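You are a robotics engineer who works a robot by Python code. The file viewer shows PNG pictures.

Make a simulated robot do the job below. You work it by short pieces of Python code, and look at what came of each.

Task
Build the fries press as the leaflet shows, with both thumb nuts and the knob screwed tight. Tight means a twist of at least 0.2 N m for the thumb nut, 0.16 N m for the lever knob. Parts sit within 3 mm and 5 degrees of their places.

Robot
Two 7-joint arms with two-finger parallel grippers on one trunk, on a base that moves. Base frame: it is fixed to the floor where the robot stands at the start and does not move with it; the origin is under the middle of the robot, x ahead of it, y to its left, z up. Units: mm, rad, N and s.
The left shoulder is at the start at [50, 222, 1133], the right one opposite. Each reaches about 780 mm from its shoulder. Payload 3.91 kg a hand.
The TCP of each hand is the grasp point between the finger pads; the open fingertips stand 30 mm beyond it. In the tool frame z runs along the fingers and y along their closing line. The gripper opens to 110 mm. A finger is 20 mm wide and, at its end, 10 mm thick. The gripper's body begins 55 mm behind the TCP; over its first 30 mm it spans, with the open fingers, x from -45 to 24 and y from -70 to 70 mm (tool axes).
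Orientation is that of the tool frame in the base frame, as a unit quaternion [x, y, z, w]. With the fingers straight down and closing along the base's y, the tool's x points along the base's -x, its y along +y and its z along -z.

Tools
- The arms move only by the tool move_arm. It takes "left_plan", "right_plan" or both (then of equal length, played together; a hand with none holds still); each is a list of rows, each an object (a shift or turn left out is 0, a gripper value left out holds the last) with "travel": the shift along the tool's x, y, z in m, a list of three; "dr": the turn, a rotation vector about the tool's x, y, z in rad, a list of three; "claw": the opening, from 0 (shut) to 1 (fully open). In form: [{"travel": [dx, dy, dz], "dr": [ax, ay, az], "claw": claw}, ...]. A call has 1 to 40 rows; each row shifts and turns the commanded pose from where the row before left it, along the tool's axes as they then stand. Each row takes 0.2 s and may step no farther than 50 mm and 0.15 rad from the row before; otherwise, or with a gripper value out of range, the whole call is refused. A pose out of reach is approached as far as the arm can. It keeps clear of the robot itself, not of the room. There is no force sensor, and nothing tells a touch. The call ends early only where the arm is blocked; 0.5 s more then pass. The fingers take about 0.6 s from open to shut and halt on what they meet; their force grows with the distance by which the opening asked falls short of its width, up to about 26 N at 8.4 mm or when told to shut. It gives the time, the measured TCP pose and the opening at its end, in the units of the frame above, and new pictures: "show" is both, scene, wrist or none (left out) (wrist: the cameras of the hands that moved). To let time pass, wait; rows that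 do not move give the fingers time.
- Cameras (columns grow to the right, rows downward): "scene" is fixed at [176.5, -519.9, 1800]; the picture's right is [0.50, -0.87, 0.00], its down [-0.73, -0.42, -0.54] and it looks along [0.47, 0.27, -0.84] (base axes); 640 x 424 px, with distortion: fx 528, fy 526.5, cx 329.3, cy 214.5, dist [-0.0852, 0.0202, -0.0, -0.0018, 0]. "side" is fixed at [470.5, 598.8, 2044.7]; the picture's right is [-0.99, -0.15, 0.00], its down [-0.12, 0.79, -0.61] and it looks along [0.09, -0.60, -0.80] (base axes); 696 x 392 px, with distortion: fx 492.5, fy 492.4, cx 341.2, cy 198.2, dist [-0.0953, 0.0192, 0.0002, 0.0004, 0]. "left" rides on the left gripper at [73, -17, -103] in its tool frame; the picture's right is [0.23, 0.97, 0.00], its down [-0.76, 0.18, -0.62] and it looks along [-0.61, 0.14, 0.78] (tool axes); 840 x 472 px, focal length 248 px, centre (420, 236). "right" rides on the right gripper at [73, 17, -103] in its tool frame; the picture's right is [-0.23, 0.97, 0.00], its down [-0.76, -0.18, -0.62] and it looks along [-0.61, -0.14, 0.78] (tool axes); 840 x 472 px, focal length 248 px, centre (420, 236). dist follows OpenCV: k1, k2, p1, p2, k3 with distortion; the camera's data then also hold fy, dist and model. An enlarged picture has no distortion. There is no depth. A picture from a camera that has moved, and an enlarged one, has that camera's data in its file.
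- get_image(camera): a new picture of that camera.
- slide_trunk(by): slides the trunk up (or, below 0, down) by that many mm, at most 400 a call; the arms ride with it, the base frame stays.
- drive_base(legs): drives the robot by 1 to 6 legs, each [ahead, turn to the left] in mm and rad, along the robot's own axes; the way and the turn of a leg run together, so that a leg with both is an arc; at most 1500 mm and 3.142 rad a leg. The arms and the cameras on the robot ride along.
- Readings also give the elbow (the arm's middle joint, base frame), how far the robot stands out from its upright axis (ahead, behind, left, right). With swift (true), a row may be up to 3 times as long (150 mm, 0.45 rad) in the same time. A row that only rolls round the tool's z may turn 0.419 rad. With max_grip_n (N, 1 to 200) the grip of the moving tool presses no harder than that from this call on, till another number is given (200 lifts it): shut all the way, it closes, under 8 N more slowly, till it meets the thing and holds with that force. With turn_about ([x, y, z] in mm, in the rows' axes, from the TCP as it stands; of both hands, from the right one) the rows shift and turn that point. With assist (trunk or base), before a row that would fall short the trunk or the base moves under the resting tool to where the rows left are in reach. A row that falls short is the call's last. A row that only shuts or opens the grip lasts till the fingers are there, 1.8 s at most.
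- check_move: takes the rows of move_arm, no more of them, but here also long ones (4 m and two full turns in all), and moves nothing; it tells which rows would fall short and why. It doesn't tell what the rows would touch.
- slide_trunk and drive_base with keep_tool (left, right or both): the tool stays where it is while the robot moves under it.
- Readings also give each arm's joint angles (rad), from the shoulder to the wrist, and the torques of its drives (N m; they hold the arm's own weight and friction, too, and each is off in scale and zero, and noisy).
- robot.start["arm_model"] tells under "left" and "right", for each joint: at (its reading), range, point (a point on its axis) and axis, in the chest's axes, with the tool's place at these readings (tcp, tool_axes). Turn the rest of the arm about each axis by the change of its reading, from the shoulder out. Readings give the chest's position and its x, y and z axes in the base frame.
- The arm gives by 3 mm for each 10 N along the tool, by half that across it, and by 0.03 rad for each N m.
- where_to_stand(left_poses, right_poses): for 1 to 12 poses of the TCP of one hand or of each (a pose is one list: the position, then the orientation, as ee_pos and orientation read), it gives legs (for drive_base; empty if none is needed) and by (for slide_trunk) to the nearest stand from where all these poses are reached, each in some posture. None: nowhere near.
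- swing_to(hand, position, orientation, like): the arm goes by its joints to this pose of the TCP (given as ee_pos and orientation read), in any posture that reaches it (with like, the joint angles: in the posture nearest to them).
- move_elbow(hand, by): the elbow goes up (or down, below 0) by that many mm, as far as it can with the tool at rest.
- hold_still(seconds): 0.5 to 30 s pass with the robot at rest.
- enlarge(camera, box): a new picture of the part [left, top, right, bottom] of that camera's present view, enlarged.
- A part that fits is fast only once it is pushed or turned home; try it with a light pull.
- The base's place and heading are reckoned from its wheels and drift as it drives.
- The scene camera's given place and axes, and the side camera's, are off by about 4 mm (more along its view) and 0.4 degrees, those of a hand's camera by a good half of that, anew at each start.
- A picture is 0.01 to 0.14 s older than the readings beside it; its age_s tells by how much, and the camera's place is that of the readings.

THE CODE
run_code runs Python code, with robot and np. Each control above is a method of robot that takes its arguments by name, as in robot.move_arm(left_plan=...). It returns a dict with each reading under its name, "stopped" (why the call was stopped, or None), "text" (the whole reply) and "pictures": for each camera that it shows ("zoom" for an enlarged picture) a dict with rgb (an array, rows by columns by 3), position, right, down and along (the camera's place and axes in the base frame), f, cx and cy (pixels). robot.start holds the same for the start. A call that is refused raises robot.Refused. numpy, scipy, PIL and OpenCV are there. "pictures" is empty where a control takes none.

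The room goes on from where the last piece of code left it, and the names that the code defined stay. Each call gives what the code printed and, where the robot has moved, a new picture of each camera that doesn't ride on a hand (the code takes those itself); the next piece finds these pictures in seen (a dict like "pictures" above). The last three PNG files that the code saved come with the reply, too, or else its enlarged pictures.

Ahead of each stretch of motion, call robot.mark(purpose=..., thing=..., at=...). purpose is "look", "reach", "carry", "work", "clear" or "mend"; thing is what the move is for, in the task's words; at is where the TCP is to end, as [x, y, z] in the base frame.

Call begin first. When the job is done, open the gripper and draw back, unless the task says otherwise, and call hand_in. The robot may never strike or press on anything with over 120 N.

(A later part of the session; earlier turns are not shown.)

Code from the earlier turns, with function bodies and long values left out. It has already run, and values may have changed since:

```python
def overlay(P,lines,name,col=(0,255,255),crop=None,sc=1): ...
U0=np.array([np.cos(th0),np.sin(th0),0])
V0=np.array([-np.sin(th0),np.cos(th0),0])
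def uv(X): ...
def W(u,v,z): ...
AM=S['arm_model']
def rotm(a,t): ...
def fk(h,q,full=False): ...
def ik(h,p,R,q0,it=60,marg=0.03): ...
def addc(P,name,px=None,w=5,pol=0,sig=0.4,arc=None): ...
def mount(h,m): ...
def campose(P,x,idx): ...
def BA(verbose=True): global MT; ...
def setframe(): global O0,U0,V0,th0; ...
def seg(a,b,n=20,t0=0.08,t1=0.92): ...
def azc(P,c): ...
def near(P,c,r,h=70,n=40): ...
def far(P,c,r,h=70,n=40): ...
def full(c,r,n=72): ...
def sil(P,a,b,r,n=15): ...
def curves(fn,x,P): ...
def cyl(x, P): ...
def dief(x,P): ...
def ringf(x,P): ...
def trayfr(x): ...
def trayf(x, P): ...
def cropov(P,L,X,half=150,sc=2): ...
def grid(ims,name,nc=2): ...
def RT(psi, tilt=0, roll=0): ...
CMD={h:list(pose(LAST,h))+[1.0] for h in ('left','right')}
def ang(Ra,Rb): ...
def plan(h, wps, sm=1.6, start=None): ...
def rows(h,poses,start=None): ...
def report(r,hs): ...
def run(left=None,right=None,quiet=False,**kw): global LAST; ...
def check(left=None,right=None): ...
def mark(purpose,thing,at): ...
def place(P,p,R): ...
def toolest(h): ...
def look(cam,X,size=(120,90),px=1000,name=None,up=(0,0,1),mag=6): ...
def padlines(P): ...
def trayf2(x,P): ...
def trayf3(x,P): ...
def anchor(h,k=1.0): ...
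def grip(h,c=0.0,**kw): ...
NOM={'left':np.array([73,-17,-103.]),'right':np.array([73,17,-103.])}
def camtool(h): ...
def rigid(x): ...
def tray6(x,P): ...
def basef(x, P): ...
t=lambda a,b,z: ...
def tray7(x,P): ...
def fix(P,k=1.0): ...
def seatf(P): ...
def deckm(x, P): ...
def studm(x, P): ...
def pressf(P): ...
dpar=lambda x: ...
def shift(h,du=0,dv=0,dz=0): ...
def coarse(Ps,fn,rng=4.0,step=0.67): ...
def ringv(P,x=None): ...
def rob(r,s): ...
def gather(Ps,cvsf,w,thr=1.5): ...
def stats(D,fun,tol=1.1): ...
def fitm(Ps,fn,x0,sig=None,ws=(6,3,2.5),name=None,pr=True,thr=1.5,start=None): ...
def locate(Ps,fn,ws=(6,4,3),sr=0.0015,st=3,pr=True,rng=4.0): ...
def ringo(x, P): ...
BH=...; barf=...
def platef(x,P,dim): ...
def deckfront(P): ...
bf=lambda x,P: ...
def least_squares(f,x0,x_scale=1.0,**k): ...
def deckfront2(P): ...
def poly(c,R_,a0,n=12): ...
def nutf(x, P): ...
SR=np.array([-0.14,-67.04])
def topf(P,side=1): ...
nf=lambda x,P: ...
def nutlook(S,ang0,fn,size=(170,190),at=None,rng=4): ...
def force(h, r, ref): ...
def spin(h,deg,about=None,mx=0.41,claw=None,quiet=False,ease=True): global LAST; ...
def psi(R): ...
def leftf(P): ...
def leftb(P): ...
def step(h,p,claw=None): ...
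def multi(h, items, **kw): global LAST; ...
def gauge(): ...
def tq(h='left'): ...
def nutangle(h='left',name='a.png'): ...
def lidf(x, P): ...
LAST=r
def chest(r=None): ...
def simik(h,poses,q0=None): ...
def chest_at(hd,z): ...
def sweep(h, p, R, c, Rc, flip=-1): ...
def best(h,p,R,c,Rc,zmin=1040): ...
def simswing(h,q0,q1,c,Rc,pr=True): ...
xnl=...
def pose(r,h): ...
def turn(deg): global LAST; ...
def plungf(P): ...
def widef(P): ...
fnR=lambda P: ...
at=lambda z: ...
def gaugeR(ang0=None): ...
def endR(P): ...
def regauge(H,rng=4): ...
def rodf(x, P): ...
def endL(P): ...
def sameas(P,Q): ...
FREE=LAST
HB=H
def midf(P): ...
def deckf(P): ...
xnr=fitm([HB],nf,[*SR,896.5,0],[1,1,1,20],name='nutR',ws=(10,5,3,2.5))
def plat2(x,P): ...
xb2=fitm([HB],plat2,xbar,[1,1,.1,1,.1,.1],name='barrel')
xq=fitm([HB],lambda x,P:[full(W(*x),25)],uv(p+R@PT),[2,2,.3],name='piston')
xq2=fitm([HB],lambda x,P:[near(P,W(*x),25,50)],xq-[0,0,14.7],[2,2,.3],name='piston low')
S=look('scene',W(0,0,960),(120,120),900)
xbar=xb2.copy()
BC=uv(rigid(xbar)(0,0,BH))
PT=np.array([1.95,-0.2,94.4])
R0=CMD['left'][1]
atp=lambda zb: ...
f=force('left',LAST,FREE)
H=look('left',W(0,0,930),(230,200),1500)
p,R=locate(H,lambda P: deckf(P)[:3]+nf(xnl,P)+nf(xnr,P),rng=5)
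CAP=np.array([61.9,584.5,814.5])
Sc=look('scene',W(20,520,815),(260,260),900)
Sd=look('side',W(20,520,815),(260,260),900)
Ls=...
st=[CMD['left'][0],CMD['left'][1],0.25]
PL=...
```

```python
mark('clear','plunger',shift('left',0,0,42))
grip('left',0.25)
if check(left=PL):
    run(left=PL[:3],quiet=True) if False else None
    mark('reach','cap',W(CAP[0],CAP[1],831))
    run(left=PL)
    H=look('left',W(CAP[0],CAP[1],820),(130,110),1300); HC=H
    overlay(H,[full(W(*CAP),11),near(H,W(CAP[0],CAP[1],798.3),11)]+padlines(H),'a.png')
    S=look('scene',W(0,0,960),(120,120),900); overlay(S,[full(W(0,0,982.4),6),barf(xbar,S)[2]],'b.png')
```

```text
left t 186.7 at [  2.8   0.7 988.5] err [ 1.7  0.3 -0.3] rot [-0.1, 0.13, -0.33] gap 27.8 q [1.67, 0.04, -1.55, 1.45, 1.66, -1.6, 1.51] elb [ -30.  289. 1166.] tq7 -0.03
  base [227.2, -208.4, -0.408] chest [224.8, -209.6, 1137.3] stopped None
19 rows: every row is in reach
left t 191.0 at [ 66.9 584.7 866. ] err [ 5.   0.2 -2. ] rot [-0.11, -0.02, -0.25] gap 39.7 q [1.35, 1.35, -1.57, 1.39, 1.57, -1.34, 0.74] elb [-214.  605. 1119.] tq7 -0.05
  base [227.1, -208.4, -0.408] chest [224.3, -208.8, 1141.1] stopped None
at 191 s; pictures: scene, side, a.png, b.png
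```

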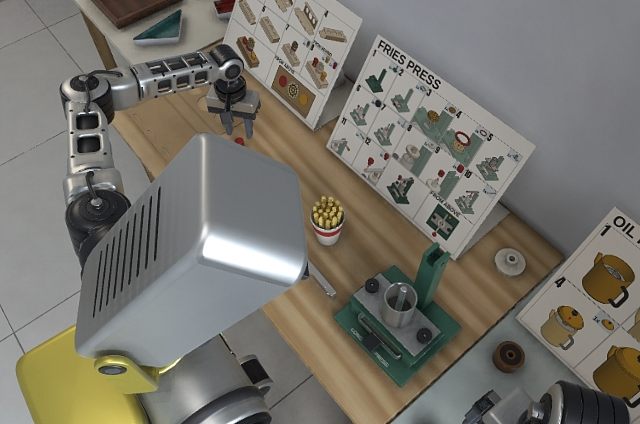

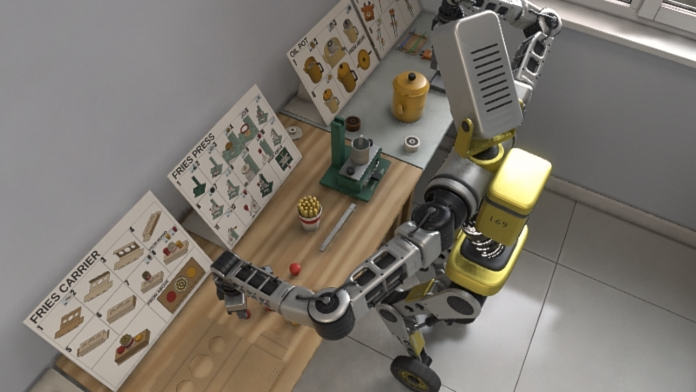

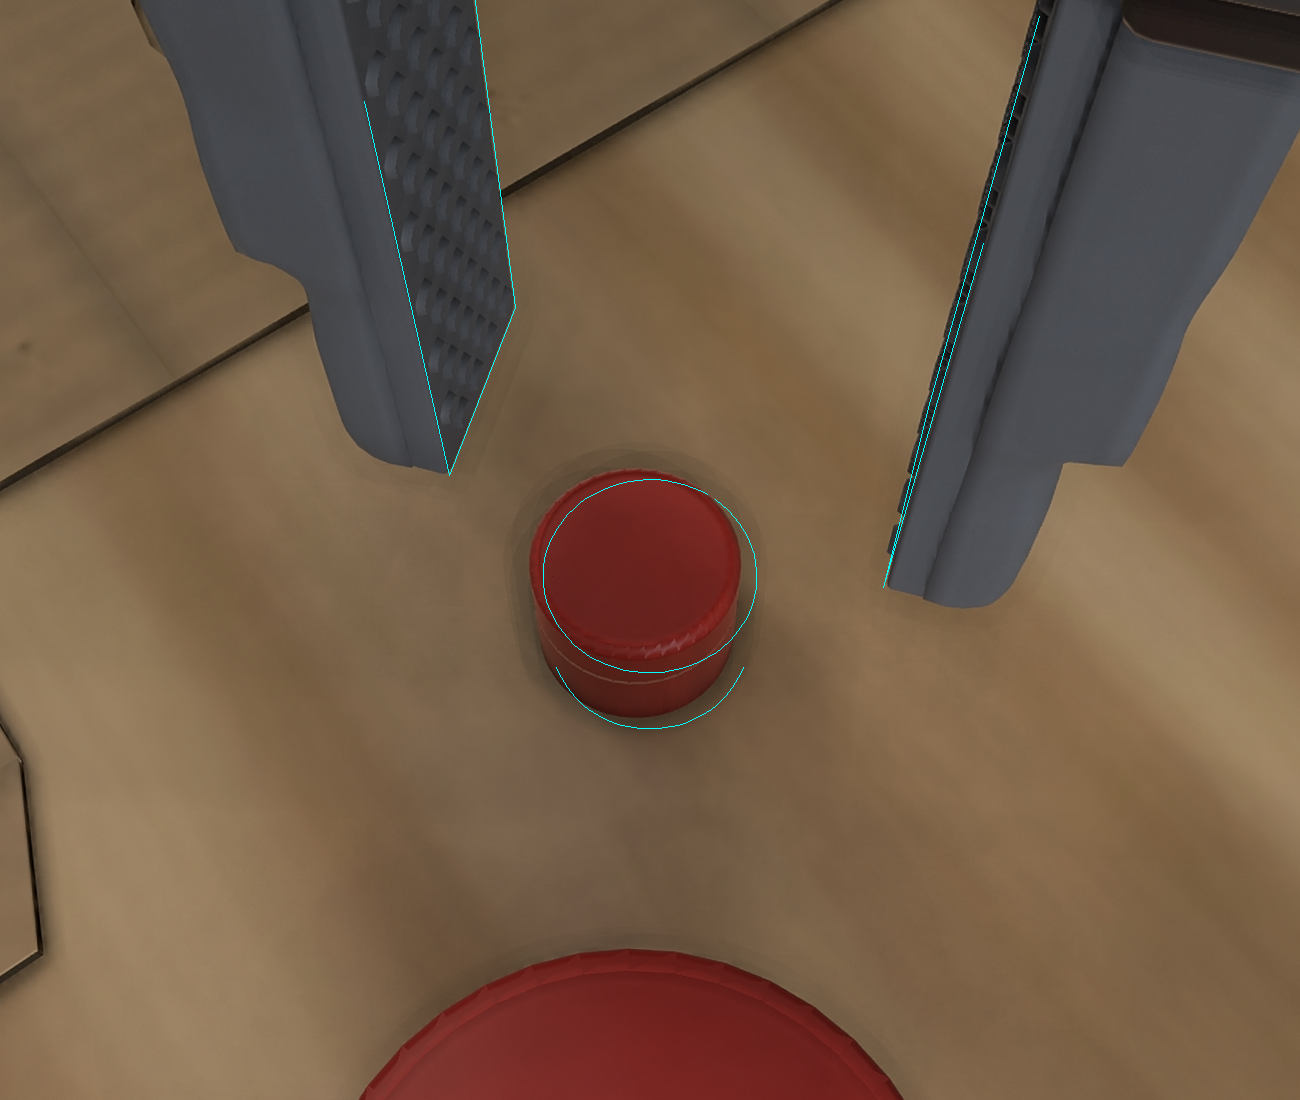

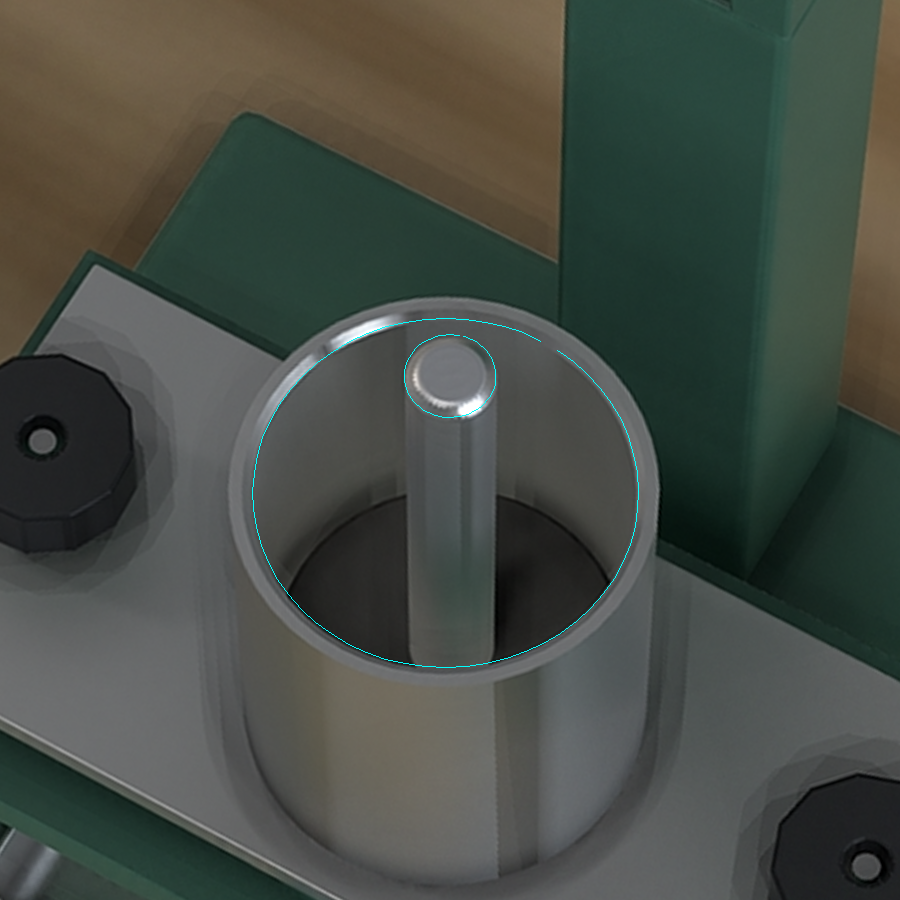

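```python
def capf(x,P): # u,v,top z,r,bottom z
    return [far(P,W(x[0],x[1],x[2]-0.5),x[3]-0.3,75,30),near(P,W(x[0],x[1],x[4]+0.3),x[3],60,24)]+sil(P,W(x[0],x[1],x[4]+2),W(x[0],x[1],x[2]-2),x[3],8)
xs=fitm([Sd],capf,[*CAP,11,798.3],[3,3,3,1,.01],name='side')
xh=fitm([HC],capf,[CAP[0]+1,CAP[1]+2,CAP[2],11,798.3],[3,3,3,1,.01],name='hand',ws=(14,8,4,2.5))
p,R=HC['tool']; print('in tool',R.T@(W(*xh[:3])-p), 'cam-based tcp',uv(HC['rep'][0]-R@NOM['left']))
S=look('scene',W(62,584,830),(110,110),800); 
xc=fitm([S],capf,xs,[3,3,3,1,.01],name='scene')
overlay(HC,capf(xh,HC),'a.png',crop=[400,350,900,850],sc=1.6); overlay(S,capf(xs,S)+padlines({'tool':HC['tool'],'gap':HC['gap']}),'b.png')
```

```text
side [61.56, 585.54, 816.35, 10.98, 798.3] 30/30 24/24 8/8 8/8
hand [61.4, 586.34, 815.97, 10.9, 798.3] 22/30 24/24 7/8 7/8
in tool [ 3.6  4.6 50. ] cam-based tcp [ 68.1 585.4 867.8]
scene [61.67, 585.03, 815.78, 10.91, 798.3] 29/30 1/24 8/8 1/8
at 191 s; pictures: a.png, b.png
```

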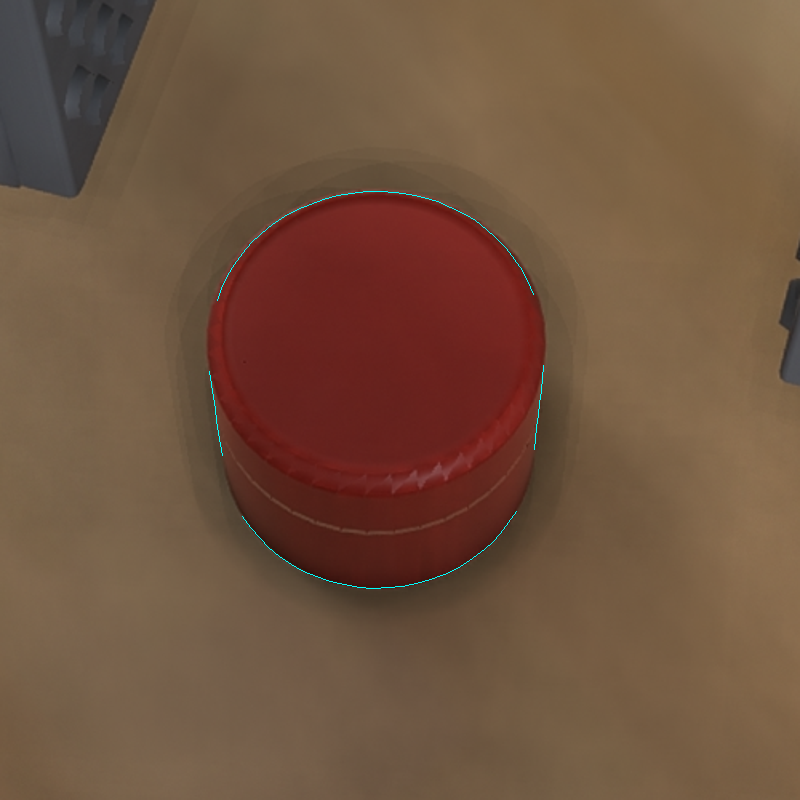

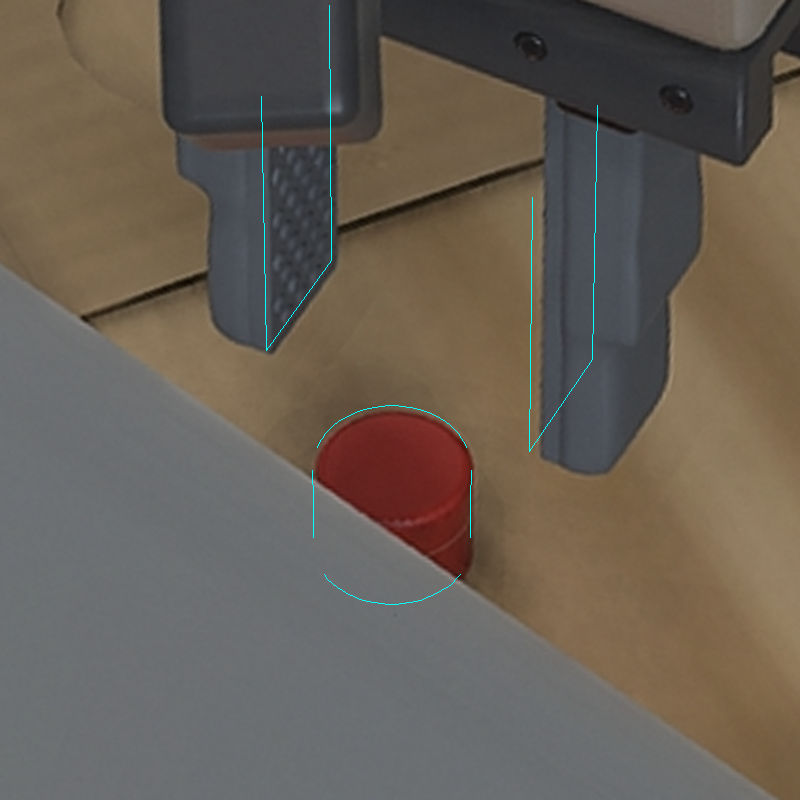

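```python
CMD['left'][0]=HC['tool'][0]+[0,0,0.4]
run(left=plan('left',[(W(xh[0],xh[1],848),None,0.33,15),(W(xh[0],xh[1],832.8),None,0.30,12)],sm=1.4))
grip('left',0.0)
H=look('left',W(xh[0],xh[1],815),(90,80),1000); p,R=H['tool']
def capg(x,P): return [far(P,W(x[0],x[1],x[2]-0.5),10.7,35,20),near(P,W(x[0],x[1],x[2]-17.6),11,50,24)]
x=fitm([H],capg,[xh[0],xh[1],816.2],[3,3,1],name='cap',ws=(14,8,4,2.5)); print('in tool',R.T@(W(*x)-p))
overlay(H,capg(x,H)+padlines(H),'a.png')
```

```text
left t 192.0 at [ 60.3 586.2 834.7] err [-1.1 -0.2  1.9] rot [-0.02, 0.11, -0.25] gap 33.7 q [1.29, 1.35, -1.59, 1.38, 1.57, -1.27, 0.74] elb [-214.  604. 1109.] tq7 -0.03
  base [227.1, -208.4, -0.408] chest [225.8, -209.4, 1132.1] stopped None
left t 192.6 at [ 60.2 586.3 834.6] err [-1.2 -0.1  1.8] rot [-0.02, 0.11, -0.25] gap 20.9 q [1.29, 1.35, -1.59, 1.38, 1.57, -1.27, 0.74] elb [-214.  604. 1109.] tq7 -0.06
  base [227.1, -208.4, -0.408] chest [225.7, -209.4, 1132.1] stopped None
cap [60.85, 587.07, 815.49] 20/20 24/24
in tool [-1.   0.3 19.1]
at 193 s; pictures: scene, side, a.png
```

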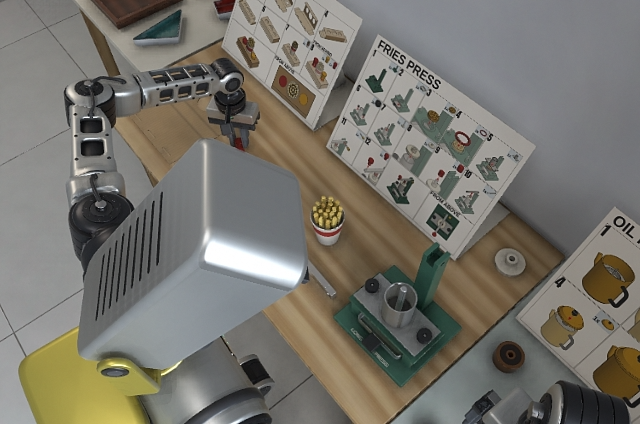

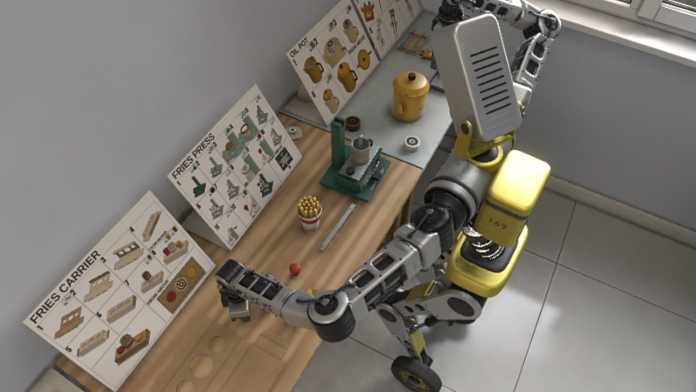

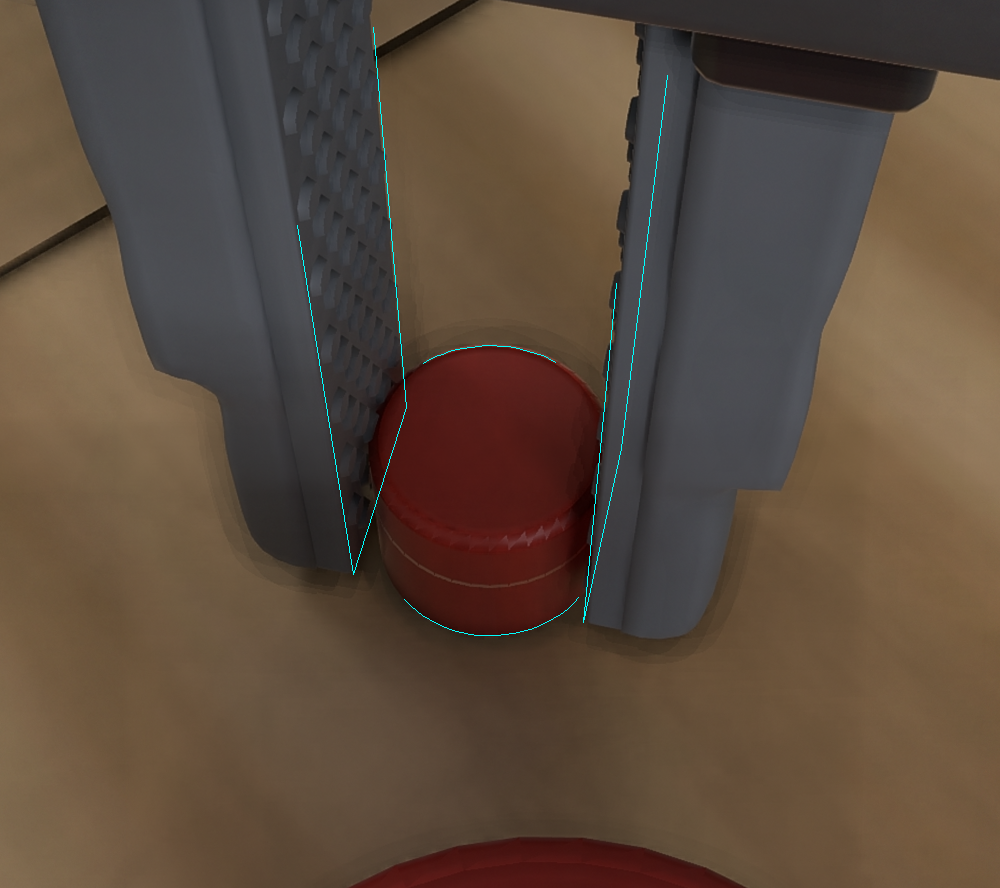

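```python
CT=np.array([-0.8,0.2,18.5])
print(np.round(AM['right']['range'],2).tolist()); print(np.round(AM['left']['range'],2).tolist())
print(np.round(AM['right']['point']).tolist()); print(np.round(AM['right']['axis'],2).tolist(), AM['right']['tcp'])
c,Rc=chest_at(22,1138); q0=np.array(LAST['right_joint angles'])
p0,R0=fk('right',q0); print(uv(Rc@p0+c),psi(Rc@R0))
def simr(poses,q,c,Rc,h='right',step=1):
    for i,(p,R,_) in enumerate(poses):
        q,e,a=ik(h,Rc.T@(p-c),Rc.T@R,q); pts=fk(h,q,True)[2]@Rc.T+c
        if i%step==0 or i==len(poses)-1: print(uv(p).round(),np.round(q,2).tolist(),round(e,1),round(a,3),'elb',uv(pts[3]).round(),'wr',uv(pts[5]).round())
    return q
st=[Rc@p0+c,Rc@R0,1.0]
PL=plan('right',[(W(230,-75,1010),RT(0,10),0.4,45),(W(291,-68,880),RT(0,10),0.4,35),(W(291,-68,838),RT(0,10),0.4,20)],start=st)
q=simr(PL,q0,c,Rc)
PL2=plan('right',[(W(260,-70,950),None,None,35),(W(100,-85,1040),RT(0),None,45),(W(0,0,1040),RT(0),None,35),(W(0,0,990),RT(0),None,20)],start=PL[-1])
q=simr(PL2,q,c,Rc,step=2)
PL3=plan('right',[(W(0,0,1050),None,None,35),(W(-73,440,950),RT(75,20),None,45),(W(-73,462,872),RT(75,20),None,35)],start=PL2[-1])
q=simr(PL3,q,c,Rc,step=2)
```

```text
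[[-1.15, 2.97], [-0.4, 2.57], [-2.57, 2.57], [0.03, 2.51], [-2.86, 2.86], [-2.01, 2.01], [-3.0, 3.0]]
[[-1.15, 2.97], [-0.4, 2.57], [-2.57, 2.57], [0.03, 2.51], [-2.86, 2.86], [-2.01, 2.01], [-3.0, 3.0]]
[[50.0, -158.0, 0.0], [50.0, -222.0, 0.0], [51.0, -305.0, 32.0], [70.0, -496.0, 118.0], [148.0, -461.0, 158.0], [300.0, -355.0, 220.0], [300.0, -355.0, 165.0]]
[[0.0, -1.0, 0.0], [-1.0, 0.0, 0.03], [0.01, -0.93, 0.36], [-0.53, 0.3, 0.79], [0.78, 0.54, 0.32], [-0.57, 0.82, -0.0], [-0.0, -0.0, -1.0]] [300.3, -355.6, 30.3]
[  11.8 -105.  1167.9] 21.96783390466658
[  23. -103. 1160.] [-0.06, 1.94, 0.58, 1.95, -1.02, 1.86, -2.53] 0.0 0.0 elb [-145. -319. 1256.] wr [  22. -104. 1350.]
[  55.  -99. 1137.] [-0.15, 1.97, 0.55, 1.91, -1.08, 1.75, -2.53] 0.0 0.0 elb [-135. -312. 1259.] wr [  48. -100. 1327.]
[  90.  -94. 1111.] [-0.27, 2.01, 0.53, 1.85, -1.14, 1.62, -2.53] 0.0 0.0 elb [-121. -301. 1265.] wr [  79.  -96. 1301.]
[ 126.  -89. 1085.] [-0.4, 2.07, 0.53, 1.77, -1.17, 1.49, -2.52] 0.0 0.0 elb [-104. -285. 1270.] wr [ 109.  -91. 1274.]
[ 162.  -84. 1059.] [-0.54, 2.13, 0.53, 1.67, -1.18, 1.36, -2.51] 0.0 0.0 elb [ -84. -267. 1272.] wr [ 139.  -86. 1248.]
[ 198.  -79. 1033.] [-0.68, 2.2, 0.55, 1.55, -1.18, 1.25, -2.49] 0.0 0.0 elb [ -63. -245. 1269.] wr [ 169.  -80. 1221.]
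[ 228.  -75. 1006.] [-0.82, 2.25, 0.57, 1.43, -1.16, 1.17, -2.5] 0.0 0.0 elb [ -42. -225. 1260.] wr [ 196.  -76. 1193.]
[246. -73. 976.] [-0.93, 2.29, 0.58, 1.34, -1.15, 1.1, -2.52] 0.0 0.0 elb [ -27. -210. 1247.] wr [ 213.  -73. 1163.]
[261. -71. 945.] [-1.05, 2.33, 0.6, 1.26, -1.13, 1.04, -2.55] 0.0 0.0 elb [ -13. -197. 1230.] wr [ 228.  -72. 1132.]
[275. -70. 913.] [-1.09, 2.48, 0.38, 1.15, -0.84, 0.88, -2.69] 0.0 0.0 elb [   1. -157. 1233.] wr [ 242.  -70. 1101.]
[287. -68. 884.] [-1.09, 2.48, 0.32, 1.2, -0.82, 0.78, -2.69] 20.1 0.031 elb [   1. -158. 1232.] wr [ 233.  -76. 1081.]
[291. -68. 862.] [-1.09, 2.48, 0.27, 1.25, -0.82, 0.7, -2.68] 33.3 0.048 elb [   1. -159. 1232.] wr [ 224.  -81. 1066.]
[291. -68. 844.] [-1.09, 2.48, 0.24, 1.28, -0.82, 0.64, -2.67] 42.4 0.057 elb [   1. -159. 1232.] wr [ 217.  -83. 1055.]
[291. -68. 838.] [-1.09, 2.48, 0.23, 1.3, -0.82, 0.63, -2.66] 45.9 0.06 elb [   1. -159. 1232.] wr [ 214.  -84. 1052.]
[288. -68. 848.] [-1.09, 2.48, 0.25, 1.28, -0.82, 0.66, -2.67] 38.3 0.052 elb [   1. -159. 1232.] wr [ 217.  -82. 1057.]
[272. -69. 908.] [-1.07, 2.5, 0.33, 1.17, -0.8, 0.85, -2.7] 0.0 0.0 elb [   1. -152. 1237.] wr [ 239.  -69. 1096.]
[234. -72. 965.] [-0.82, 2.46, 0.25, 1.39, -0.84, 0.92, -2.63] 0.0 0.0 elb [ -29. -176. 1284.] wr [ 206.  -73. 1153.]
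[ 160.  -79. 1006.] [-0.52, 2.41, 0.13, 1.68, -0.86, 1.01, -2.54] 0.0 0.0 elb [ -77. -209. 1323.] wr [ 147.  -79. 1196.]
[  91.  -75. 1039.] [-0.27, 2.41, 0.06, 1.91, -0.84, 1.1, -2.46] 0.0 0.0 elb [-123. -230. 1346.] wr [  91.  -75. 1229.]
[  40.  -34. 1040.] [-0.21, 2.49, 0.11, 2.1, -0.8, 1.03, -2.29] 0.0 0.0 elb [-138. -216. 1366.] wr [  40.  -34. 1230.]
[   1.   -1. 1031.] [-0.22, 2.53, 0.21, 2.23, -0.81, 0.96, -2.12] 0.0 0.0 elb [-139. -202. 1374.] wr [   1.   -1. 1221.]
[  0.   0. 996.] [-0.32, 2.54, 0.2, 2.27, -0.9, 0.85, -2.05] 0.0 0.0 elb [-117. -193. 1366.] wr [   0.   -0. 1186.]
[  0.   0. 990.] [-0.34, 2.54, 0.2, 2.27, -0.92, 0.84, -2.03] 0.0 0.0 elb [-113. -191. 1364.] wr [   0.   -0. 1180.]
[   0.    0. 1001.] [-0.31, 2.53, 0.21, 2.27, -0.9, 0.88, -2.05] 0.0 0.0 elb [-120. -196. 1366.] wr [   0.   -0. 1191.]
[  -4.   22. 1044.] [-0.26, 2.51, 0.34, 2.22, -0.82, 1.01, -2.09] 0.0 0.0 elb [-131. -202. 1370.] wr [  -6.   19. 1234.]
[ -17.  105. 1026.] [-0.6, 2.53, 0.76, 2.19, -1.04, 1.03, -1.93] 0.0 0.0 elb [ -67. -166. 1337.] wr [ -29.   93. 1215.]
[ -32.  190. 1007.] [-0.88, 2.53, 1.06, 2.17, -1.26, 1.06, -1.93] 29.2 0.054 elb [ -24. -145. 1292.] wr [ -46.  128. 1202.]
[-46. 276. 987.] [-0.88, 2.53, 1.05, 2.2, -1.33, 0.88, -2.13] 91.2 0.151 elb [ -24. -145. 1291.] wr [ -52.  125. 1196.]
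[-60. 361. 968.] [-0.88, 2.53, 1.03, 2.22, -1.38, 0.72, -2.35] 158.8 0.225 elb [ -23. -145. 1291.] wr [ -54.  123. 1190.]
[-72. 437. 942.] [-0.88, 2.53, 1.02, 2.28, -1.57, 0.59, -2.37] 226.1 0.289 elb [ -23. -146. 1291.] wr [ -70.  117. 1181.]
[-73. 459. 883.] [-0.88, 2.53, 0.92, 2.3, -1.64, 0.5, -2.37] 269.2 0.297 elb [ -22. -146. 1289.] wr [ -63.  108. 1158.]
[-73. 462. 872.] [-0.88, 2.53, 0.91, 2.3, -1.65, 0.48, -2.37] 276.6 0.298 elb [ -22. -146. 1289.] wr [ -62.  106. 1154.]
at 193 s; pictures: none, as the robot has not moved
```

```python
def seedr(p,R,c,Rc,q=[1.6,0.6,-1.55,1.4,-1.55,1.6,-1.5]):
    out=[]
    for j7 in (-1.5,1.5):
        q_,e,a=ik('right',Rc.T@(p-c),Rc.T@R,list(q[:6])+[j7])
        if e<1: out.append(q_)
    return out
for tp,tR in ((W(150,-110,1110),RT(0,10)),(W(100,-150,1100),RT(0,10)),(W(200,-90,1060),RT(0,10))):
    for q1 in seedr(tp,tR,c,Rc)[:1]:
        print(uv(tp),np.round(q1,2)); print(simswing('right',q0,q1,c,Rc))
```

```text
[ 150. -110. 1110.] [ 1.9  1.3 -1.4  1.7 -1.6  1.9 -2.3]
  tcp [  12. -105. 1168.] cam [ -73. -121. 1278.] wr [  12. -105. 1358.] elb [-149. -321. 1255.] 0
  tcp [  23. -133. 1161.] cam [ -66. -144. 1269.] wr [  19. -142. 1351.] elb [-162. -336. 1235.] 27
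  tcp [  34. -154. 1149.] cam [ -57. -162. 1256.] wr [  27. -173. 1338.] elb [-168. -345. 1212.] 48
  tcp [  45. -167. 1135.] cam [ -46. -174. 1241.] wr [  37. -195. 1322.] elb [-167. -350. 1190.] 63
  tcp [  58. -171. 1119.] cam [ -32. -178. 1226.] wr [  50. -207. 1306.] elb [-160. -351. 1169.] 69
  tcp [  73. -168. 1105.] cam [ -18. -175. 1212.] wr [  64. -208. 1291.] elb [-148. -347. 1153.] 69
  tcp [  88. -158. 1095.] cam [  -2. -165. 1202.] wr [  79. -199. 1280.] elb [-132. -340. 1143.] 63
  tcp [ 104. -145. 1089.] cam [  13. -149. 1195.] wr [  93. -182. 1275.] elb [-114. -330. 1139.] 52
  tcp [ 120. -131. 1090.] cam [  26. -130. 1194.] wr [ 105. -159. 1277.] elb [ -97. -318. 1144.] 37
  tcp [ 135. -118. 1097.] cam [  38. -111. 1197.] wr [ 113. -134. 1284.] elb [ -81. -306. 1156.] 20
  tcp [ 150. -110. 1110.] cam [  47.  -93. 1204.] wr [ 117. -110. 1297.] elb [ -70. -293. 1175.] 0
(np.float64(69.47764013664076), np.float64(1089.289372068526))
[ 100. -150. 1100.] [ 1.9  1.5 -1.4  1.9 -1.5  1.9 -2.3]
  tcp [  12. -105. 1168.] cam [ -73. -121. 1278.] wr [  12. -105. 1358.] elb [-149. -321. 1255.] 0
  tcp [  18. -131. 1163.] cam [ -71. -140. 1270.] wr [  13. -135. 1353.] elb [-163. -334. 1241.] 21
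  tcp [  24. -152. 1154.] cam [ -67. -156. 1260.] wr [  16. -161. 1343.] elb [-173. -344. 1224.] 37
  tcp [  30. -167. 1142.] cam [ -62. -168. 1247.] wr [  19. -181. 1332.] elb [-177. -351. 1206.] 47
  tcp [  37. -176. 1130.] cam [ -56. -175. 1234.] wr [  25. -195. 1318.] elb [-177. -354. 1188.] 52
  tcp [  46. -179. 1117.] cam [ -48. -177. 1222.] wr [  32. -201. 1306.] elb [-172. -355. 1172.] 51
  tcp [  56. -177. 1107.] cam [ -38. -174. 1211.] wr [  40. -200. 1295.] elb [-164. -353. 1159.] 45
  tcp [  66. -172. 1099.] cam [ -29. -167. 1202.] wr [  48. -193. 1287.] elb [-152. -349. 1151.] 37
  tcp [  78. -164. 1095.] cam [ -19. -157. 1196.] wr [  56. -181. 1283.] elb [-140. -343. 1148.] 25
  tcp [  89. -156. 1096.] cam [ -11. -145. 1193.] wr [  63. -166. 1283.] elb [-128. -337. 1150.] 13
  tcp [ 100. -150. 1100.] cam [  -3. -133. 1194.] wr [  67. -150. 1287.] elb [-117. -330. 1157.] 0
(np.float64(51.54667407932581), np.float64(1095.3786965839436))
[ 200.  -90. 1060.] [ 1.8  1.2 -1.5  1.5 -1.6  1.7 -2.4]
  tcp [  12. -105. 1168.] cam [ -73. -121. 1278.] wr [  12. -105. 1358.] elb [-149. -321. 1255.] 0
  tcp [  29. -133. 1157.] cam [ -60. -145. 1265.] wr [  26. -147. 1347.] elb [-160. -336. 1232.] 29
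  tcp [  46. -154. 1141.] cam [ -44. -164. 1247.] wr [  40. -181. 1329.] elb [-164. -345. 1207.] 52
  tcp [  63. -166. 1120.] cam [ -27. -176. 1227.] wr [  55. -204. 1306.] elb [-161. -349. 1182.] 68
  tcp [  81. -169. 1098.] cam [  -9. -179. 1205.] wr [  73. -214. 1282.] elb [-151. -348. 1159.] 75
  tcp [ 100. -162. 1077.] cam [  11. -173. 1185.] wr [  93. -212. 1260.] elb [-136. -342. 1142.] 74
  tcp [ 119. -149. 1060.] cam [  31. -158. 1169.] wr [ 113. -199. 1244.] elb [-117. -331. 1131.] 67
  tcp [ 139. -132. 1049.] cam [  50. -138. 1157.] wr [ 132. -176. 1234.] elb [ -97. -318. 1128.] 55
  tcp [ 159. -114. 1045.] cam [  68. -115. 1151.] wr [ 147. -148. 1231.] elb [ -76. -302. 1134.] 40
  tcp [ 180.  -99. 1048.] cam [  83.  -92. 1149.] wr [ 159. -118. 1236.] elb [ -59. -286. 1147.] 22
  tcp [ 200.  -90. 1060.] cam [  97.  -73. 1154.] wr [ 167.  -90. 1247.] elb [ -45. -269. 1169.] 0
(np.float64(74.87571739743643), np.float64(1044.6864073886488))
at 193 s; pictures: none, as the robot has not moved
```

```python
SW=(W(175,-95,1085),RT(0,10)); q1=seedr(*SW,c,Rc)[0]; print(np.round(q1,2),simswing('right',q0,q1,c,Rc,False))
st=[SW[0],SW[1],1.0]
PL=plan('right',[(W(255,-72,980),RT(0,10),0.5,40),(W(283,-68,880),RT(0,10),0.4,35),(W(286,-68,838),RT(0,10),0.4,20)],start=st)
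q=simr(PL,q1,c,Rc,step=2); print()
PL2=plan('right',[(W(260,-70,950),None,None,35),(W(100,-95,1040),None,None,45),(W(-5,0,1040),None,None,35),(W(-5,0,990),None,None,20)],start=PL[-1])
q=simr(PL2,q,c,Rc,step=3); print()
for tl,az in ((20,75),(25,70)):
    PL3=plan('right',[(W(-10,0,1040),None,None,35),(W(-73,425,960),RT(az,tl),None,45),(W(-75,462,874),RT(az,tl),None,35)],start=PL2[-1])
    q3=simr(PL3,q,c,Rc,step=3); print()
c5,Rc5=chest_at(5,1138)
PL4=plan('right',[(W(-75,462,950),None,None,35),(W(-100,100,1090),RT(70,35),None,45),(W(-20,-130,1070),RT(80,55),None,45)],start=PL3[-1])
q4=simr(PL4,q3,c,Rc,step=3); print()
q=simr([(W(77,-100,1008),RT(90,68),0),(W(77,-40,1008),RT(90,68),0)],q4,c5,Rc5)
```

```text
[ 1.8  1.2 -1.5  1.6 -1.6  1.8 -2.4] (np.float64(73.04697977550444), np.float64(1067.1054856061248))
[ 182.  -93. 1076.] [1.82, 1.19, -1.48, 1.6, -1.59, 1.77, -2.36] 0.0 0.0 elb [ -53. -278. 1171.] wr [ 149.  -93. 1263.]
[ 222.  -81. 1023.] [1.71, 1.11, -1.53, 1.45, -1.64, 1.61, -2.42] 0.0 0.0 elb [ -34. -257. 1160.] wr [ 189.  -82. 1210.]
[258. -72. 966.] [1.6, 1.0, -1.57, 1.27, -1.67, 1.46, -2.48] 0.0 0.0 elb [ -15. -231. 1144.] wr [ 225.  -72. 1153.]
[276. -69. 906.] [1.49, 0.93, -1.6, 1.14, -1.68, 1.33, -2.53] 0.0 0.0 elb [  -6. -213. 1122.] wr [ 243.  -69. 1093.]
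[284. -68. 859.] [1.4, 0.87, -1.61, 1.03, -1.68, 1.23, -2.57] 0.0 0.0 elb [   0. -198. 1103.] wr [ 252.  -68. 1047.]
[286. -68. 838.] [1.36, 0.85, -1.61, 0.99, -1.67, 1.18, -2.58] 0.1 0.0 elb [   1. -192. 1094.] wr [ 253.  -68. 1025.]

[284. -68. 849.] [1.38, 0.87, -1.61, 1.03, -1.68, 1.2, -2.57] 0.0 0.0 elb [  -0. -197. 1099.] wr [ 251.  -68. 1036.]
[258. -71. 942.] [1.56, 1.0, -1.58, 1.28, -1.68, 1.41, -2.47] 0.0 0.0 elb [ -15. -231. 1136.] wr [ 225.  -71. 1129.]
[ 154.  -87. 1009.] [1.7, 1.29, -1.53, 1.8, -1.63, 1.61, -2.25] 0.0 0.0 elb [ -71. -297. 1152.] wr [ 121.  -87. 1197.]
[  61.  -60. 1040.] [1.79, 1.37, -1.47, 2.16, -1.52, 1.74, -1.97] 0.0 0.0 elb [ -91. -313. 1157.] wr [  28.  -60. 1227.]
[  -3.   -1. 1031.] [1.79, 1.22, -1.46, 2.37, -1.47, 1.73, -1.61] 0.0 0.0 elb [ -59. -285. 1166.] wr [ -36.   -2. 1219.]
[ -5.   0. 990.] [1.7, 1.24, -1.54, 2.41, -1.6, 1.64, -1.59] 0.0 0.0 elb [ -60. -287. 1153.] wr [ -38.   -0. 1177.]

[  -6.   -0. 1001.] [1.72, 1.24, -1.52, 2.41, -1.56, 1.66, -1.59] 0.0 0.0 elb [ -60. -286. 1157.] wr [ -39.   -0. 1188.]
[ -21.   72. 1027.] [1.77, 0.96, -1.47, 2.35, -1.5, 1.66, -1.59] 0.0 0.0 elb [ -13. -223. 1177.] wr [ -57.   60. 1213.]
[ -39.  198. 1003.] [1.7, 0.55, -1.52, 2.15, -1.66, 1.53, -1.75] 0.0 0.0 elb [  25. -104. 1173.] wr [ -75.  166. 1187.]
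[-58. 324. 979.] [1.64, 0.18, -1.56, 1.81, -1.76, 1.39, -2.11] 0.0 0.0 elb [  18.    4. 1158.] wr [ -86.  273. 1160.]
[-73. 432. 941.] [1.55, -0.13, -1.61, 1.37, -1.78, 1.24, -2.53] 0.0 0.0 elb [ -21.   90. 1131.] wr [ -90.  370. 1120.]
[-75. 462. 874.] [1.42, -0.25, -1.69, 1.15, -1.85, 1.13, -2.6] 0.0 0.0 elb [ -46.  117. 1094.] wr [ -92.  399. 1053.]

[  -6.   -0. 1001.] [1.72, 1.24, -1.52, 2.41, -1.56, 1.66, -1.59] 0.0 0.0 elb [ -60. -286. 1157.] wr [ -39.   -0. 1188.]
[ -21.   72. 1027.] [1.77, 0.97, -1.47, 2.36, -1.52, 1.65, -1.57] 0.0 0.0 elb [ -14. -224. 1177.] wr [ -59.   59. 1212.]
[ -39.  198. 1003.] [1.7, 0.55, -1.53, 2.18, -1.7, 1.52, -1.68] 0.0 0.0 elb [  25. -106. 1174.] wr [ -82.  162. 1184.]
[-58. 324. 979.] [1.64, 0.2, -1.58, 1.86, -1.84, 1.37, -1.98] 0.0 0.0 elb [  19.   -1. 1158.] wr [ -95.  264. 1156.]
[-73. 432. 941.] [1.55, -0.1, -1.63, 1.45, -1.89, 1.19, -2.35] 0.0 0.0 elb [ -16.   82. 1131.] wr [-101.  357. 1114.]
[-75. 462. 874.] [1.43, -0.22, -1.72, 1.24, -1.96, 1.07, -2.4] 0.0 0.0 elb [ -39.  109. 1094.] wr [-102.  387. 1046.]

[-75. 462. 885.] [1.45, -0.22, -1.71, 1.26, -1.95, 1.09, -2.4] 0.0 0.0 elb [ -37.  109. 1100.] wr [-102.  387. 1057.]
[-78. 420. 966.] [1.59, -0.06, -1.6, 1.55, -1.88, 1.22, -2.31] 0.0 0.0 elb [  -9.   70. 1144.] wr [-106.  342. 1137.]
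[ -86.  296. 1014.] [1.68, 0.34, -1.52, 2.11, -1.86, 1.29, -2.15] 0.0 0.0 elb [  25.  -43. 1171.] wr [-118.  208. 1180.]
[ -95.  171. 1062.] [1.62, 0.71, -1.18, 2.4, -1.64, 1.47, -2.27] 21.6 0.045 elb [  18. -152. 1156.] wr [-112.   94. 1234.]
[ -81.   46. 1085.] [0.85, 0.8, -0.01, 2.4, -1.37, 1.97, -2.78] 52.3 0.105 elb [ -32. -208. 1016.] wr [ -54.  -63. 1264.]
[ -38.  -80. 1074.] [0.49, 0.89, 0.7, 2.48, -1.05, 1.97, -2.78] 84.1 0.177 elb [ -90. -261.  990.] wr [-105. -170. 1263.]
[ -20. -130. 1070.] [0.4, 0.87, 0.91, 2.48, -0.96, 1.97, -2.78] 124.3 0.23 elb [-105. -265.  978.] wr [-122. -199. 1258.]

[  77. -100. 1008.] [0.82, 0.56, 0.27, 2.18, -1.24, 1.97, -2.78] 208.5 0.553 elb [-122. -250.  981.] wr [ -77. -223. 1265.]
[  77.  -40. 1008.] [1.91, 0.9, -2.45, 1.64, -2.61, -0.84, -2.27] 52.0 0.218 elb [-122. -313. 1188.] wr [  77. -182. 1025.]
at 193 s; pictures: none, as the robot has not moved
```

```python
Z0=np.array([0,0,1.])
def Rpin(gam,beta=20,a=None):
    a=V0 if a is None else a; g=np.radians(gam); b=np.radians(beta); n=np.cos(g)*Z0-np.sin(g)*U0
    z=np.cos(b)*a-np.sin(b)*n; x=np.sin(b)*a+np.cos(b)*n; return np.array([x,np.cross(z,x),z]).T
PL3=plan('right',[(W(-10,0,1040),None,None,35),(W(-73,425,960),RT(75,20),None,45),(W(-75,462,874),RT(75,20),None,35)],start=PL2[-1])
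q=simr(PL2,simr(PL,q1,c,Rc,step=99),c,Rc,step=99); q3=simr(PL3,q,c,Rc,step=99)
for gam in (0,45,90):
    print('gamma',gam)
    # at heading 22 the hand comes back to a waiting place; the base then turns to 5 and takes it along
    D=rotm([0,0,1],np.radians(17)); ax=np.array([224.6,-209.6,0])
    pw=W(70,-120,1030); Rw=Rpin(gam); pw22=D@(pw-ax)+ax; print('  wait at 22:',uv(pw22))
    PL4=plan('right',[(W(-75,462,950),None,None,35),(W(0,250,1080),None,None,45),(pw22+[0,0,50],D@Rw,None,45)],start=PL3[-1])
    q4=simr(PL4,q3,c,Rc,step=3)
    q=simr([(W(77,-100,1005),Rw,0),(W(77,-45,1005),Rw,0)],q4,c5,Rc5)
```

```text
[ 182.  -93. 1076.] [1.82, 1.19, -1.48, 1.6, -1.59, 1.77, -2.36] 0.0 0.0 elb [ -53. -278. 1171.] wr [ 149.  -93. 1263.]
[286. -68. 838.] [1.36, 0.85, -1.61, 0.99, -1.67, 1.18, -2.58] 0.1 0.0 elb [   1. -192. 1094.] wr [ 253.  -68. 1025.]
[284. -68. 849.] [1.38, 0.87, -1.61, 1.03, -1.68, 1.2, -2.57] 0.0 0.0 elb [  -0. -197. 1099.] wr [ 251.  -68. 1036.]
[ -5.   0. 990.] [1.7, 1.24, -1.54, 2.41, -1.6, 1.64, -1.59] 0.0 0.0 elb [ -60. -287. 1153.] wr [ -38.   -0. 1177.]
[  -6.   -0. 1001.] [1.72, 1.24, -1.52, 2.41, -1.56, 1.66, -1.59] 0.0 0.0 elb [ -60. -286. 1157.] wr [ -39.   -0. 1188.]
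[-75. 462. 874.] [1.42, -0.25, -1.69, 1.15, -1.85, 1.13, -2.6] 0.0 0.0 elb [ -46.  117. 1094.] wr [ -92.  399. 1053.]
gamma 0
  wait at 22: [ 117.5   27.3 1030. ]
[-75. 462. 885.] [1.44, -0.25, -1.68, 1.16, -1.84, 1.15, -2.59] 0.0 0.0 elb [ -44.  117. 1100.] wr [ -92.  399. 1064.]
[-62. 425. 973.] [1.6, -0.1, -1.56, 1.38, -1.74, 1.29, -2.56] 0.0 0.0 elb [ -15.   81. 1146.] wr [ -79.  362. 1151.]
[ -23.  316. 1040.] [1.69, 0.28, -1.45, 1.74, -1.61, 1.41, -2.59] 0.0 0.0 elb [  22.  -26. 1177.] wr [ -40.  253. 1218.]
[   7.  236. 1080.] [1.73, 0.54, -1.35, 1.82, -1.42, 1.5, -2.61] 0.0 0.0 elb [  24. -103. 1183.] wr [   5.  175. 1260.]
[  25.  202. 1080.] [1.67, 0.65, -1.31, 1.74, -1.23, 1.53, -2.44] 0.0 0.0 elb [  21. -136. 1168.] wr [  60.  137. 1255.]
[  44.  167. 1080.] [1.61, 0.77, -1.29, 1.66, -1.05, 1.53, -2.26] 0.0 0.0 elb [  13. -170. 1153.] wr [ 108.   88. 1240.]
[  62.  133. 1080.] [1.55, 0.9, -1.28, 1.6, -0.88, 1.51, -2.07] 0.0 0.0 elb [  -0. -204. 1140.] wr [ 146.   32. 1217.]
[  80.   99. 1080.] [1.49, 1.02, -1.28, 1.56, -0.72, 1.47, -1.86] 0.0 0.0 elb [ -19. -237. 1130.] wr [ 169.  -27. 1191.]
[  98.   64. 1080.] [1.44, 1.16, -1.3, 1.55, -0.57, 1.39, -1.64] 0.0 0.0 elb [ -43. -269. 1125.] wr [ 177.  -86. 1166.]
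[ 115.   31. 1080.] [1.4, 1.28, -1.32, 1.56, -0.45, 1.29, -1.41] 0.0 0.0 elb [ -70. -296. 1125.] wr [ 171. -138. 1147.]
[ 117.   27. 1080.] [1.39, 1.3, -1.33, 1.56, -0.44, 1.28, -1.38] 0.0 0.0 elb [ -73. -299. 1125.] wr [ 170. -144. 1145.]
[  77. -100. 1005.] [1.26, 1.24, -1.39, 1.54, -0.43, 1.17, -1.55] 0.0 0.0 elb [-195. -369. 1106.] wr [  77. -279. 1070.]
[  77.  -45. 1005.] [1.27, 1.17, -1.4, 1.64, -0.47, 1.01, -1.47] 0.0 0.0 elb [-177. -358. 1101.] wr [  77. -224. 1070.]
gamma 45
  wait at 22: [ 117.5   27.3 1030. ]
[-75. 462. 885.] [1.44, -0.25, -1.68, 1.16, -1.84, 1.15, -2.59] 0.0 0.0 elb [ -44.  117. 1099.] wr [ -92.  399. 1063.]
[-63. 428. 971.] [1.59, -0.11, -1.56, 1.37, -1.74, 1.29, -2.57] 0.0 0.0 elb [ -17.   84. 1145.] wr [ -80.  366. 1149.]
[ -26.  322. 1036.] [1.69, 0.26, -1.45, 1.73, -1.62, 1.4, -2.58] 0.0 0.0 elb [  21.  -19. 1175.] wr [ -42.  259. 1214.]
[   7.  237. 1080.] [1.71, 0.56, -1.34, 1.86, -1.44, 1.47, -2.64] 0.0 0.0 elb [  24. -109. 1180.] wr [   2.  168. 1257.]
[  29.  195. 1080.] [1.61, 0.76, -1.26, 1.85, -1.27, 1.39, -2.53] 0.0 0.0 elb [  14. -167. 1152.] wr [  56.  103. 1244.]
[  51.  154. 1080.] [1.49, 0.95, -1.2, 1.82, -1.07, 1.3, -2.44] 0.0 0.0 elb [  -9. -220. 1131.] wr [  97.   34. 1220.]
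[  72.  113. 1080.] [1.37, 1.13, -1.15, 1.79, -0.86, 1.19, -2.35] 0.0 0.0 elb [ -39. -263. 1118.] wr [ 122.  -35. 1189.]
[  94.   71. 1080.] [1.26, 1.29, -1.13, 1.77, -0.63, 1.08, -2.27] 0.0 0.0 elb [ -73. -298. 1115.] wr [ 131.  -99. 1156.]
[ 115.   32. 1080.] [1.16, 1.43, -1.14, 1.76, -0.39, 0.96, -2.2] 0.0 0.0 elb [-105. -323. 1121.] wr [ 127. -152. 1129.]
[ 117.   27. 1080.] [1.15, 1.44, -1.14, 1.76, -0.37, 0.95, -2.19] 0.0 0.0 elb [-108. -326. 1122.] wr [ 126. -157. 1126.]
[  77. -100. 1005.] [1.02, 1.36, -1.22, 1.73, -0.32, 0.85, -2.4] 0.0 0.0 elb [-233. -384. 1101.] wr [  31. -279. 1051.]
[  77.  -45. 1005.] [1.05, 1.28, -1.24, 1.83, -0.41, 0.69, -2.29] 0.0 0.0 elb [-212. -375. 1092.] wr [  31. -224. 1051.]
gamma 90
  wait at 22: [ 117.5   27.3 1030. ]
[-75. 462. 885.] [1.44, -0.25, -1.68, 1.16, -1.84, 1.15, -2.59] 0.0 0.0 elb [ -44.  117. 1099.] wr [ -92.  399. 1063.]
[-63. 429. 970.] [1.59, -0.11, -1.56, 1.36, -1.74, 1.29, -2.57] 0.0 0.0 elb [ -17.   84. 1145.] wr [ -80.  366. 1149.]
[ -26.  323. 1035.] [1.69, 0.26, -1.45, 1.72, -1.62, 1.4, -2.58] 0.0 0.0 elb [  21.  -19. 1175.] wr [ -42.  260. 1214.]
[   8.  234. 1080.] [1.7, 0.6, -1.33, 1.89, -1.46, 1.43, -2.67] 0.0 0.0 elb [  23. -119. 1175.] wr [   3.  158. 1254.]
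[  35.  183. 1080.] [1.52, 0.9, -1.2, 1.94, -1.28, 1.23, -2.69] 0.0 0.0 elb [  -1. -204. 1135.] wr [  55.   64. 1226.]
[  62.  132. 1080.] [1.3, 1.15, -1.09, 1.93, -0.99, 1.02, -2.81] 0.0 0.0 elb [ -44. -269. 1110.] wr [  90.  -24. 1184.]
[  89.   82. 1080.] [0.85, 1.29, -0.75, 1.88, -0.66, 0.91, -2.95] 0.0 0.0 elb [ -89. -307. 1087.] wr [ 107. -100. 1133.]
[ 115.   33. 1080.] [0.21, 1.24, -0.14, 1.82, -0.47, 0.88, -2.94] 0.0 0.0 elb [-127. -320. 1044.] wr [ 108. -157. 1085.]
[ 117.   27. 1080.] [0.17, 1.24, -0.1, 1.82, -0.43, 0.87, -2.94] 0.0 0.0 elb [-131. -321. 1043.] wr [ 108. -162. 1080.]
[  77. -100. 1005.] [0.13, 0.98, -0.1, 1.75, -0.68, 0.93, -2.96] 0.0 0.0 elb [-267. -346.  975.] wr [  12. -279. 1005.]
[  77.  -45. 1005.] [0.22, 0.93, -0.25, 1.84, -0.78, 0.78, -2.89] 0.0 0.0 elb [-251. -335.  966.] wr [  12. -224. 1005.]
at 193 s; pictures: none, as the robot has not moved
```

```python
mark('carry','cap',W(40,570,960))
run(left=plan('left',[(shift('left',0,0,60),None,None,30),(W(40,570,960),None,None,35)],sm=1.4))
mark('reach','lid',W(286,-68,838))
r=turn(28)
print(r['text'])
HR=look('right',W(20,0,930),(300,300),1400)
def colf(P): return [seg(W(60.5,-16,880),W(60.5,-16,1010)),seg(W(93.6,-16,880),W(93.6,-16,1010)),seg(W(60.5,16,880),W(60.5,16,1010)),seg(W(60.5,-16,1013.2),W(93.6,-16,1013.2)),seg(W(60.5,16,1013.2),W(93.6,16,1013.2))]
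overlay(HR,deckf(HR)+nf(xnl,HR)+nf(xnr,HR)+[barf(xbar,HR)[2],full(W(-0.2,-0.1,982.4),6)]+colf(HR),'a.png')
```

```text
left t 194.2 at [ 40.4 571.7 960.9] err [0.4 1.7 0.9] rot [-0.11, -0.02, -0.12] gap 20.9 q [1.48, 1.47, -1.41, 1.58, 1.56, -1.64, 0.83] elb [-246.  616. 1131.] tq7 0.03
  base [227.2, -208.4, -0.408] chest [225.8, -209.4, 1132.1] stopped None
[ 227.2 -208.4   -0.4] [ 230.2 -207.3    0.1] turned 27.84574884335801 stopped None chest [225.9, -209.6, 1132.1]
left t 196.1 at [-224.8  722.8  961.1] err [0. 0. 0.] rot [-0.04, 0.11, -0.18] gap 20.9 q [1.48, 1.47, -1.41, 1.58, 1.56, -1.64, 0.83] elb [-498.  629. 1134.] tq7 -0.1
right t 196.1 at [  11.5 -106.3 1163. ] err [0. 0. 0.] rot [0.11, 0.02, 0.07] gap 110.1 q [-0.02, 1.94, 0.59, 1.96, -0.99, 1.9, -2.53] elb [-149. -324. 1251.] tq7 -0.03
  base [230.2, -207.3, 0.078] chest [225.9, -209.6, 1132.1] stopped None
time: 196.1
left_ee_pos: [573.3, 320.8, 961.1]
left_orientation: [-0.385, 0.923, 0.0, -0.001]
left_finger_gap: 20.9
left_joint angles: [1.475, 1.468, -1.408, 1.583, 1.562, -1.639, 0.829]
left_joint torques: [5.4, 0.16, 7.32, -0.14, 0.02, -0.05, -0.1]
left_elbow: [284.4, 313.2, 1134.2]
right_ee_pos: [551.1, -541.0, 1163.0]
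right_orientation: [-0.039, 0.999, 0.0, 0.0]
right_finger_gap: 110.1
right_joint angles: [-0.023, 1.939, 0.588, 1.965, -0.986, 1.899, -2.532]
right_joint torques: [6.0, 7.15, 3.74, -2.04, -0.02, 0.13, -0.03]
right_elbow: [332.7, -700.3, 1250.8]
trunk travel left (down, up): [-375.0, 107.0]
robot x, y, heading: [230.2, -207.3, 0.078]
stands out: [443.0, 293.0, 566.0, 567.0]
chest position: [225.9, -209.6, 1132.1]
chest axes: [[0.997, 0.077, -0.0001], [-0.077, 0.997, 0.0002], [0.0001, -0.0002, 1.0]]
at 196 s; pictures: scene, side, a.png
```

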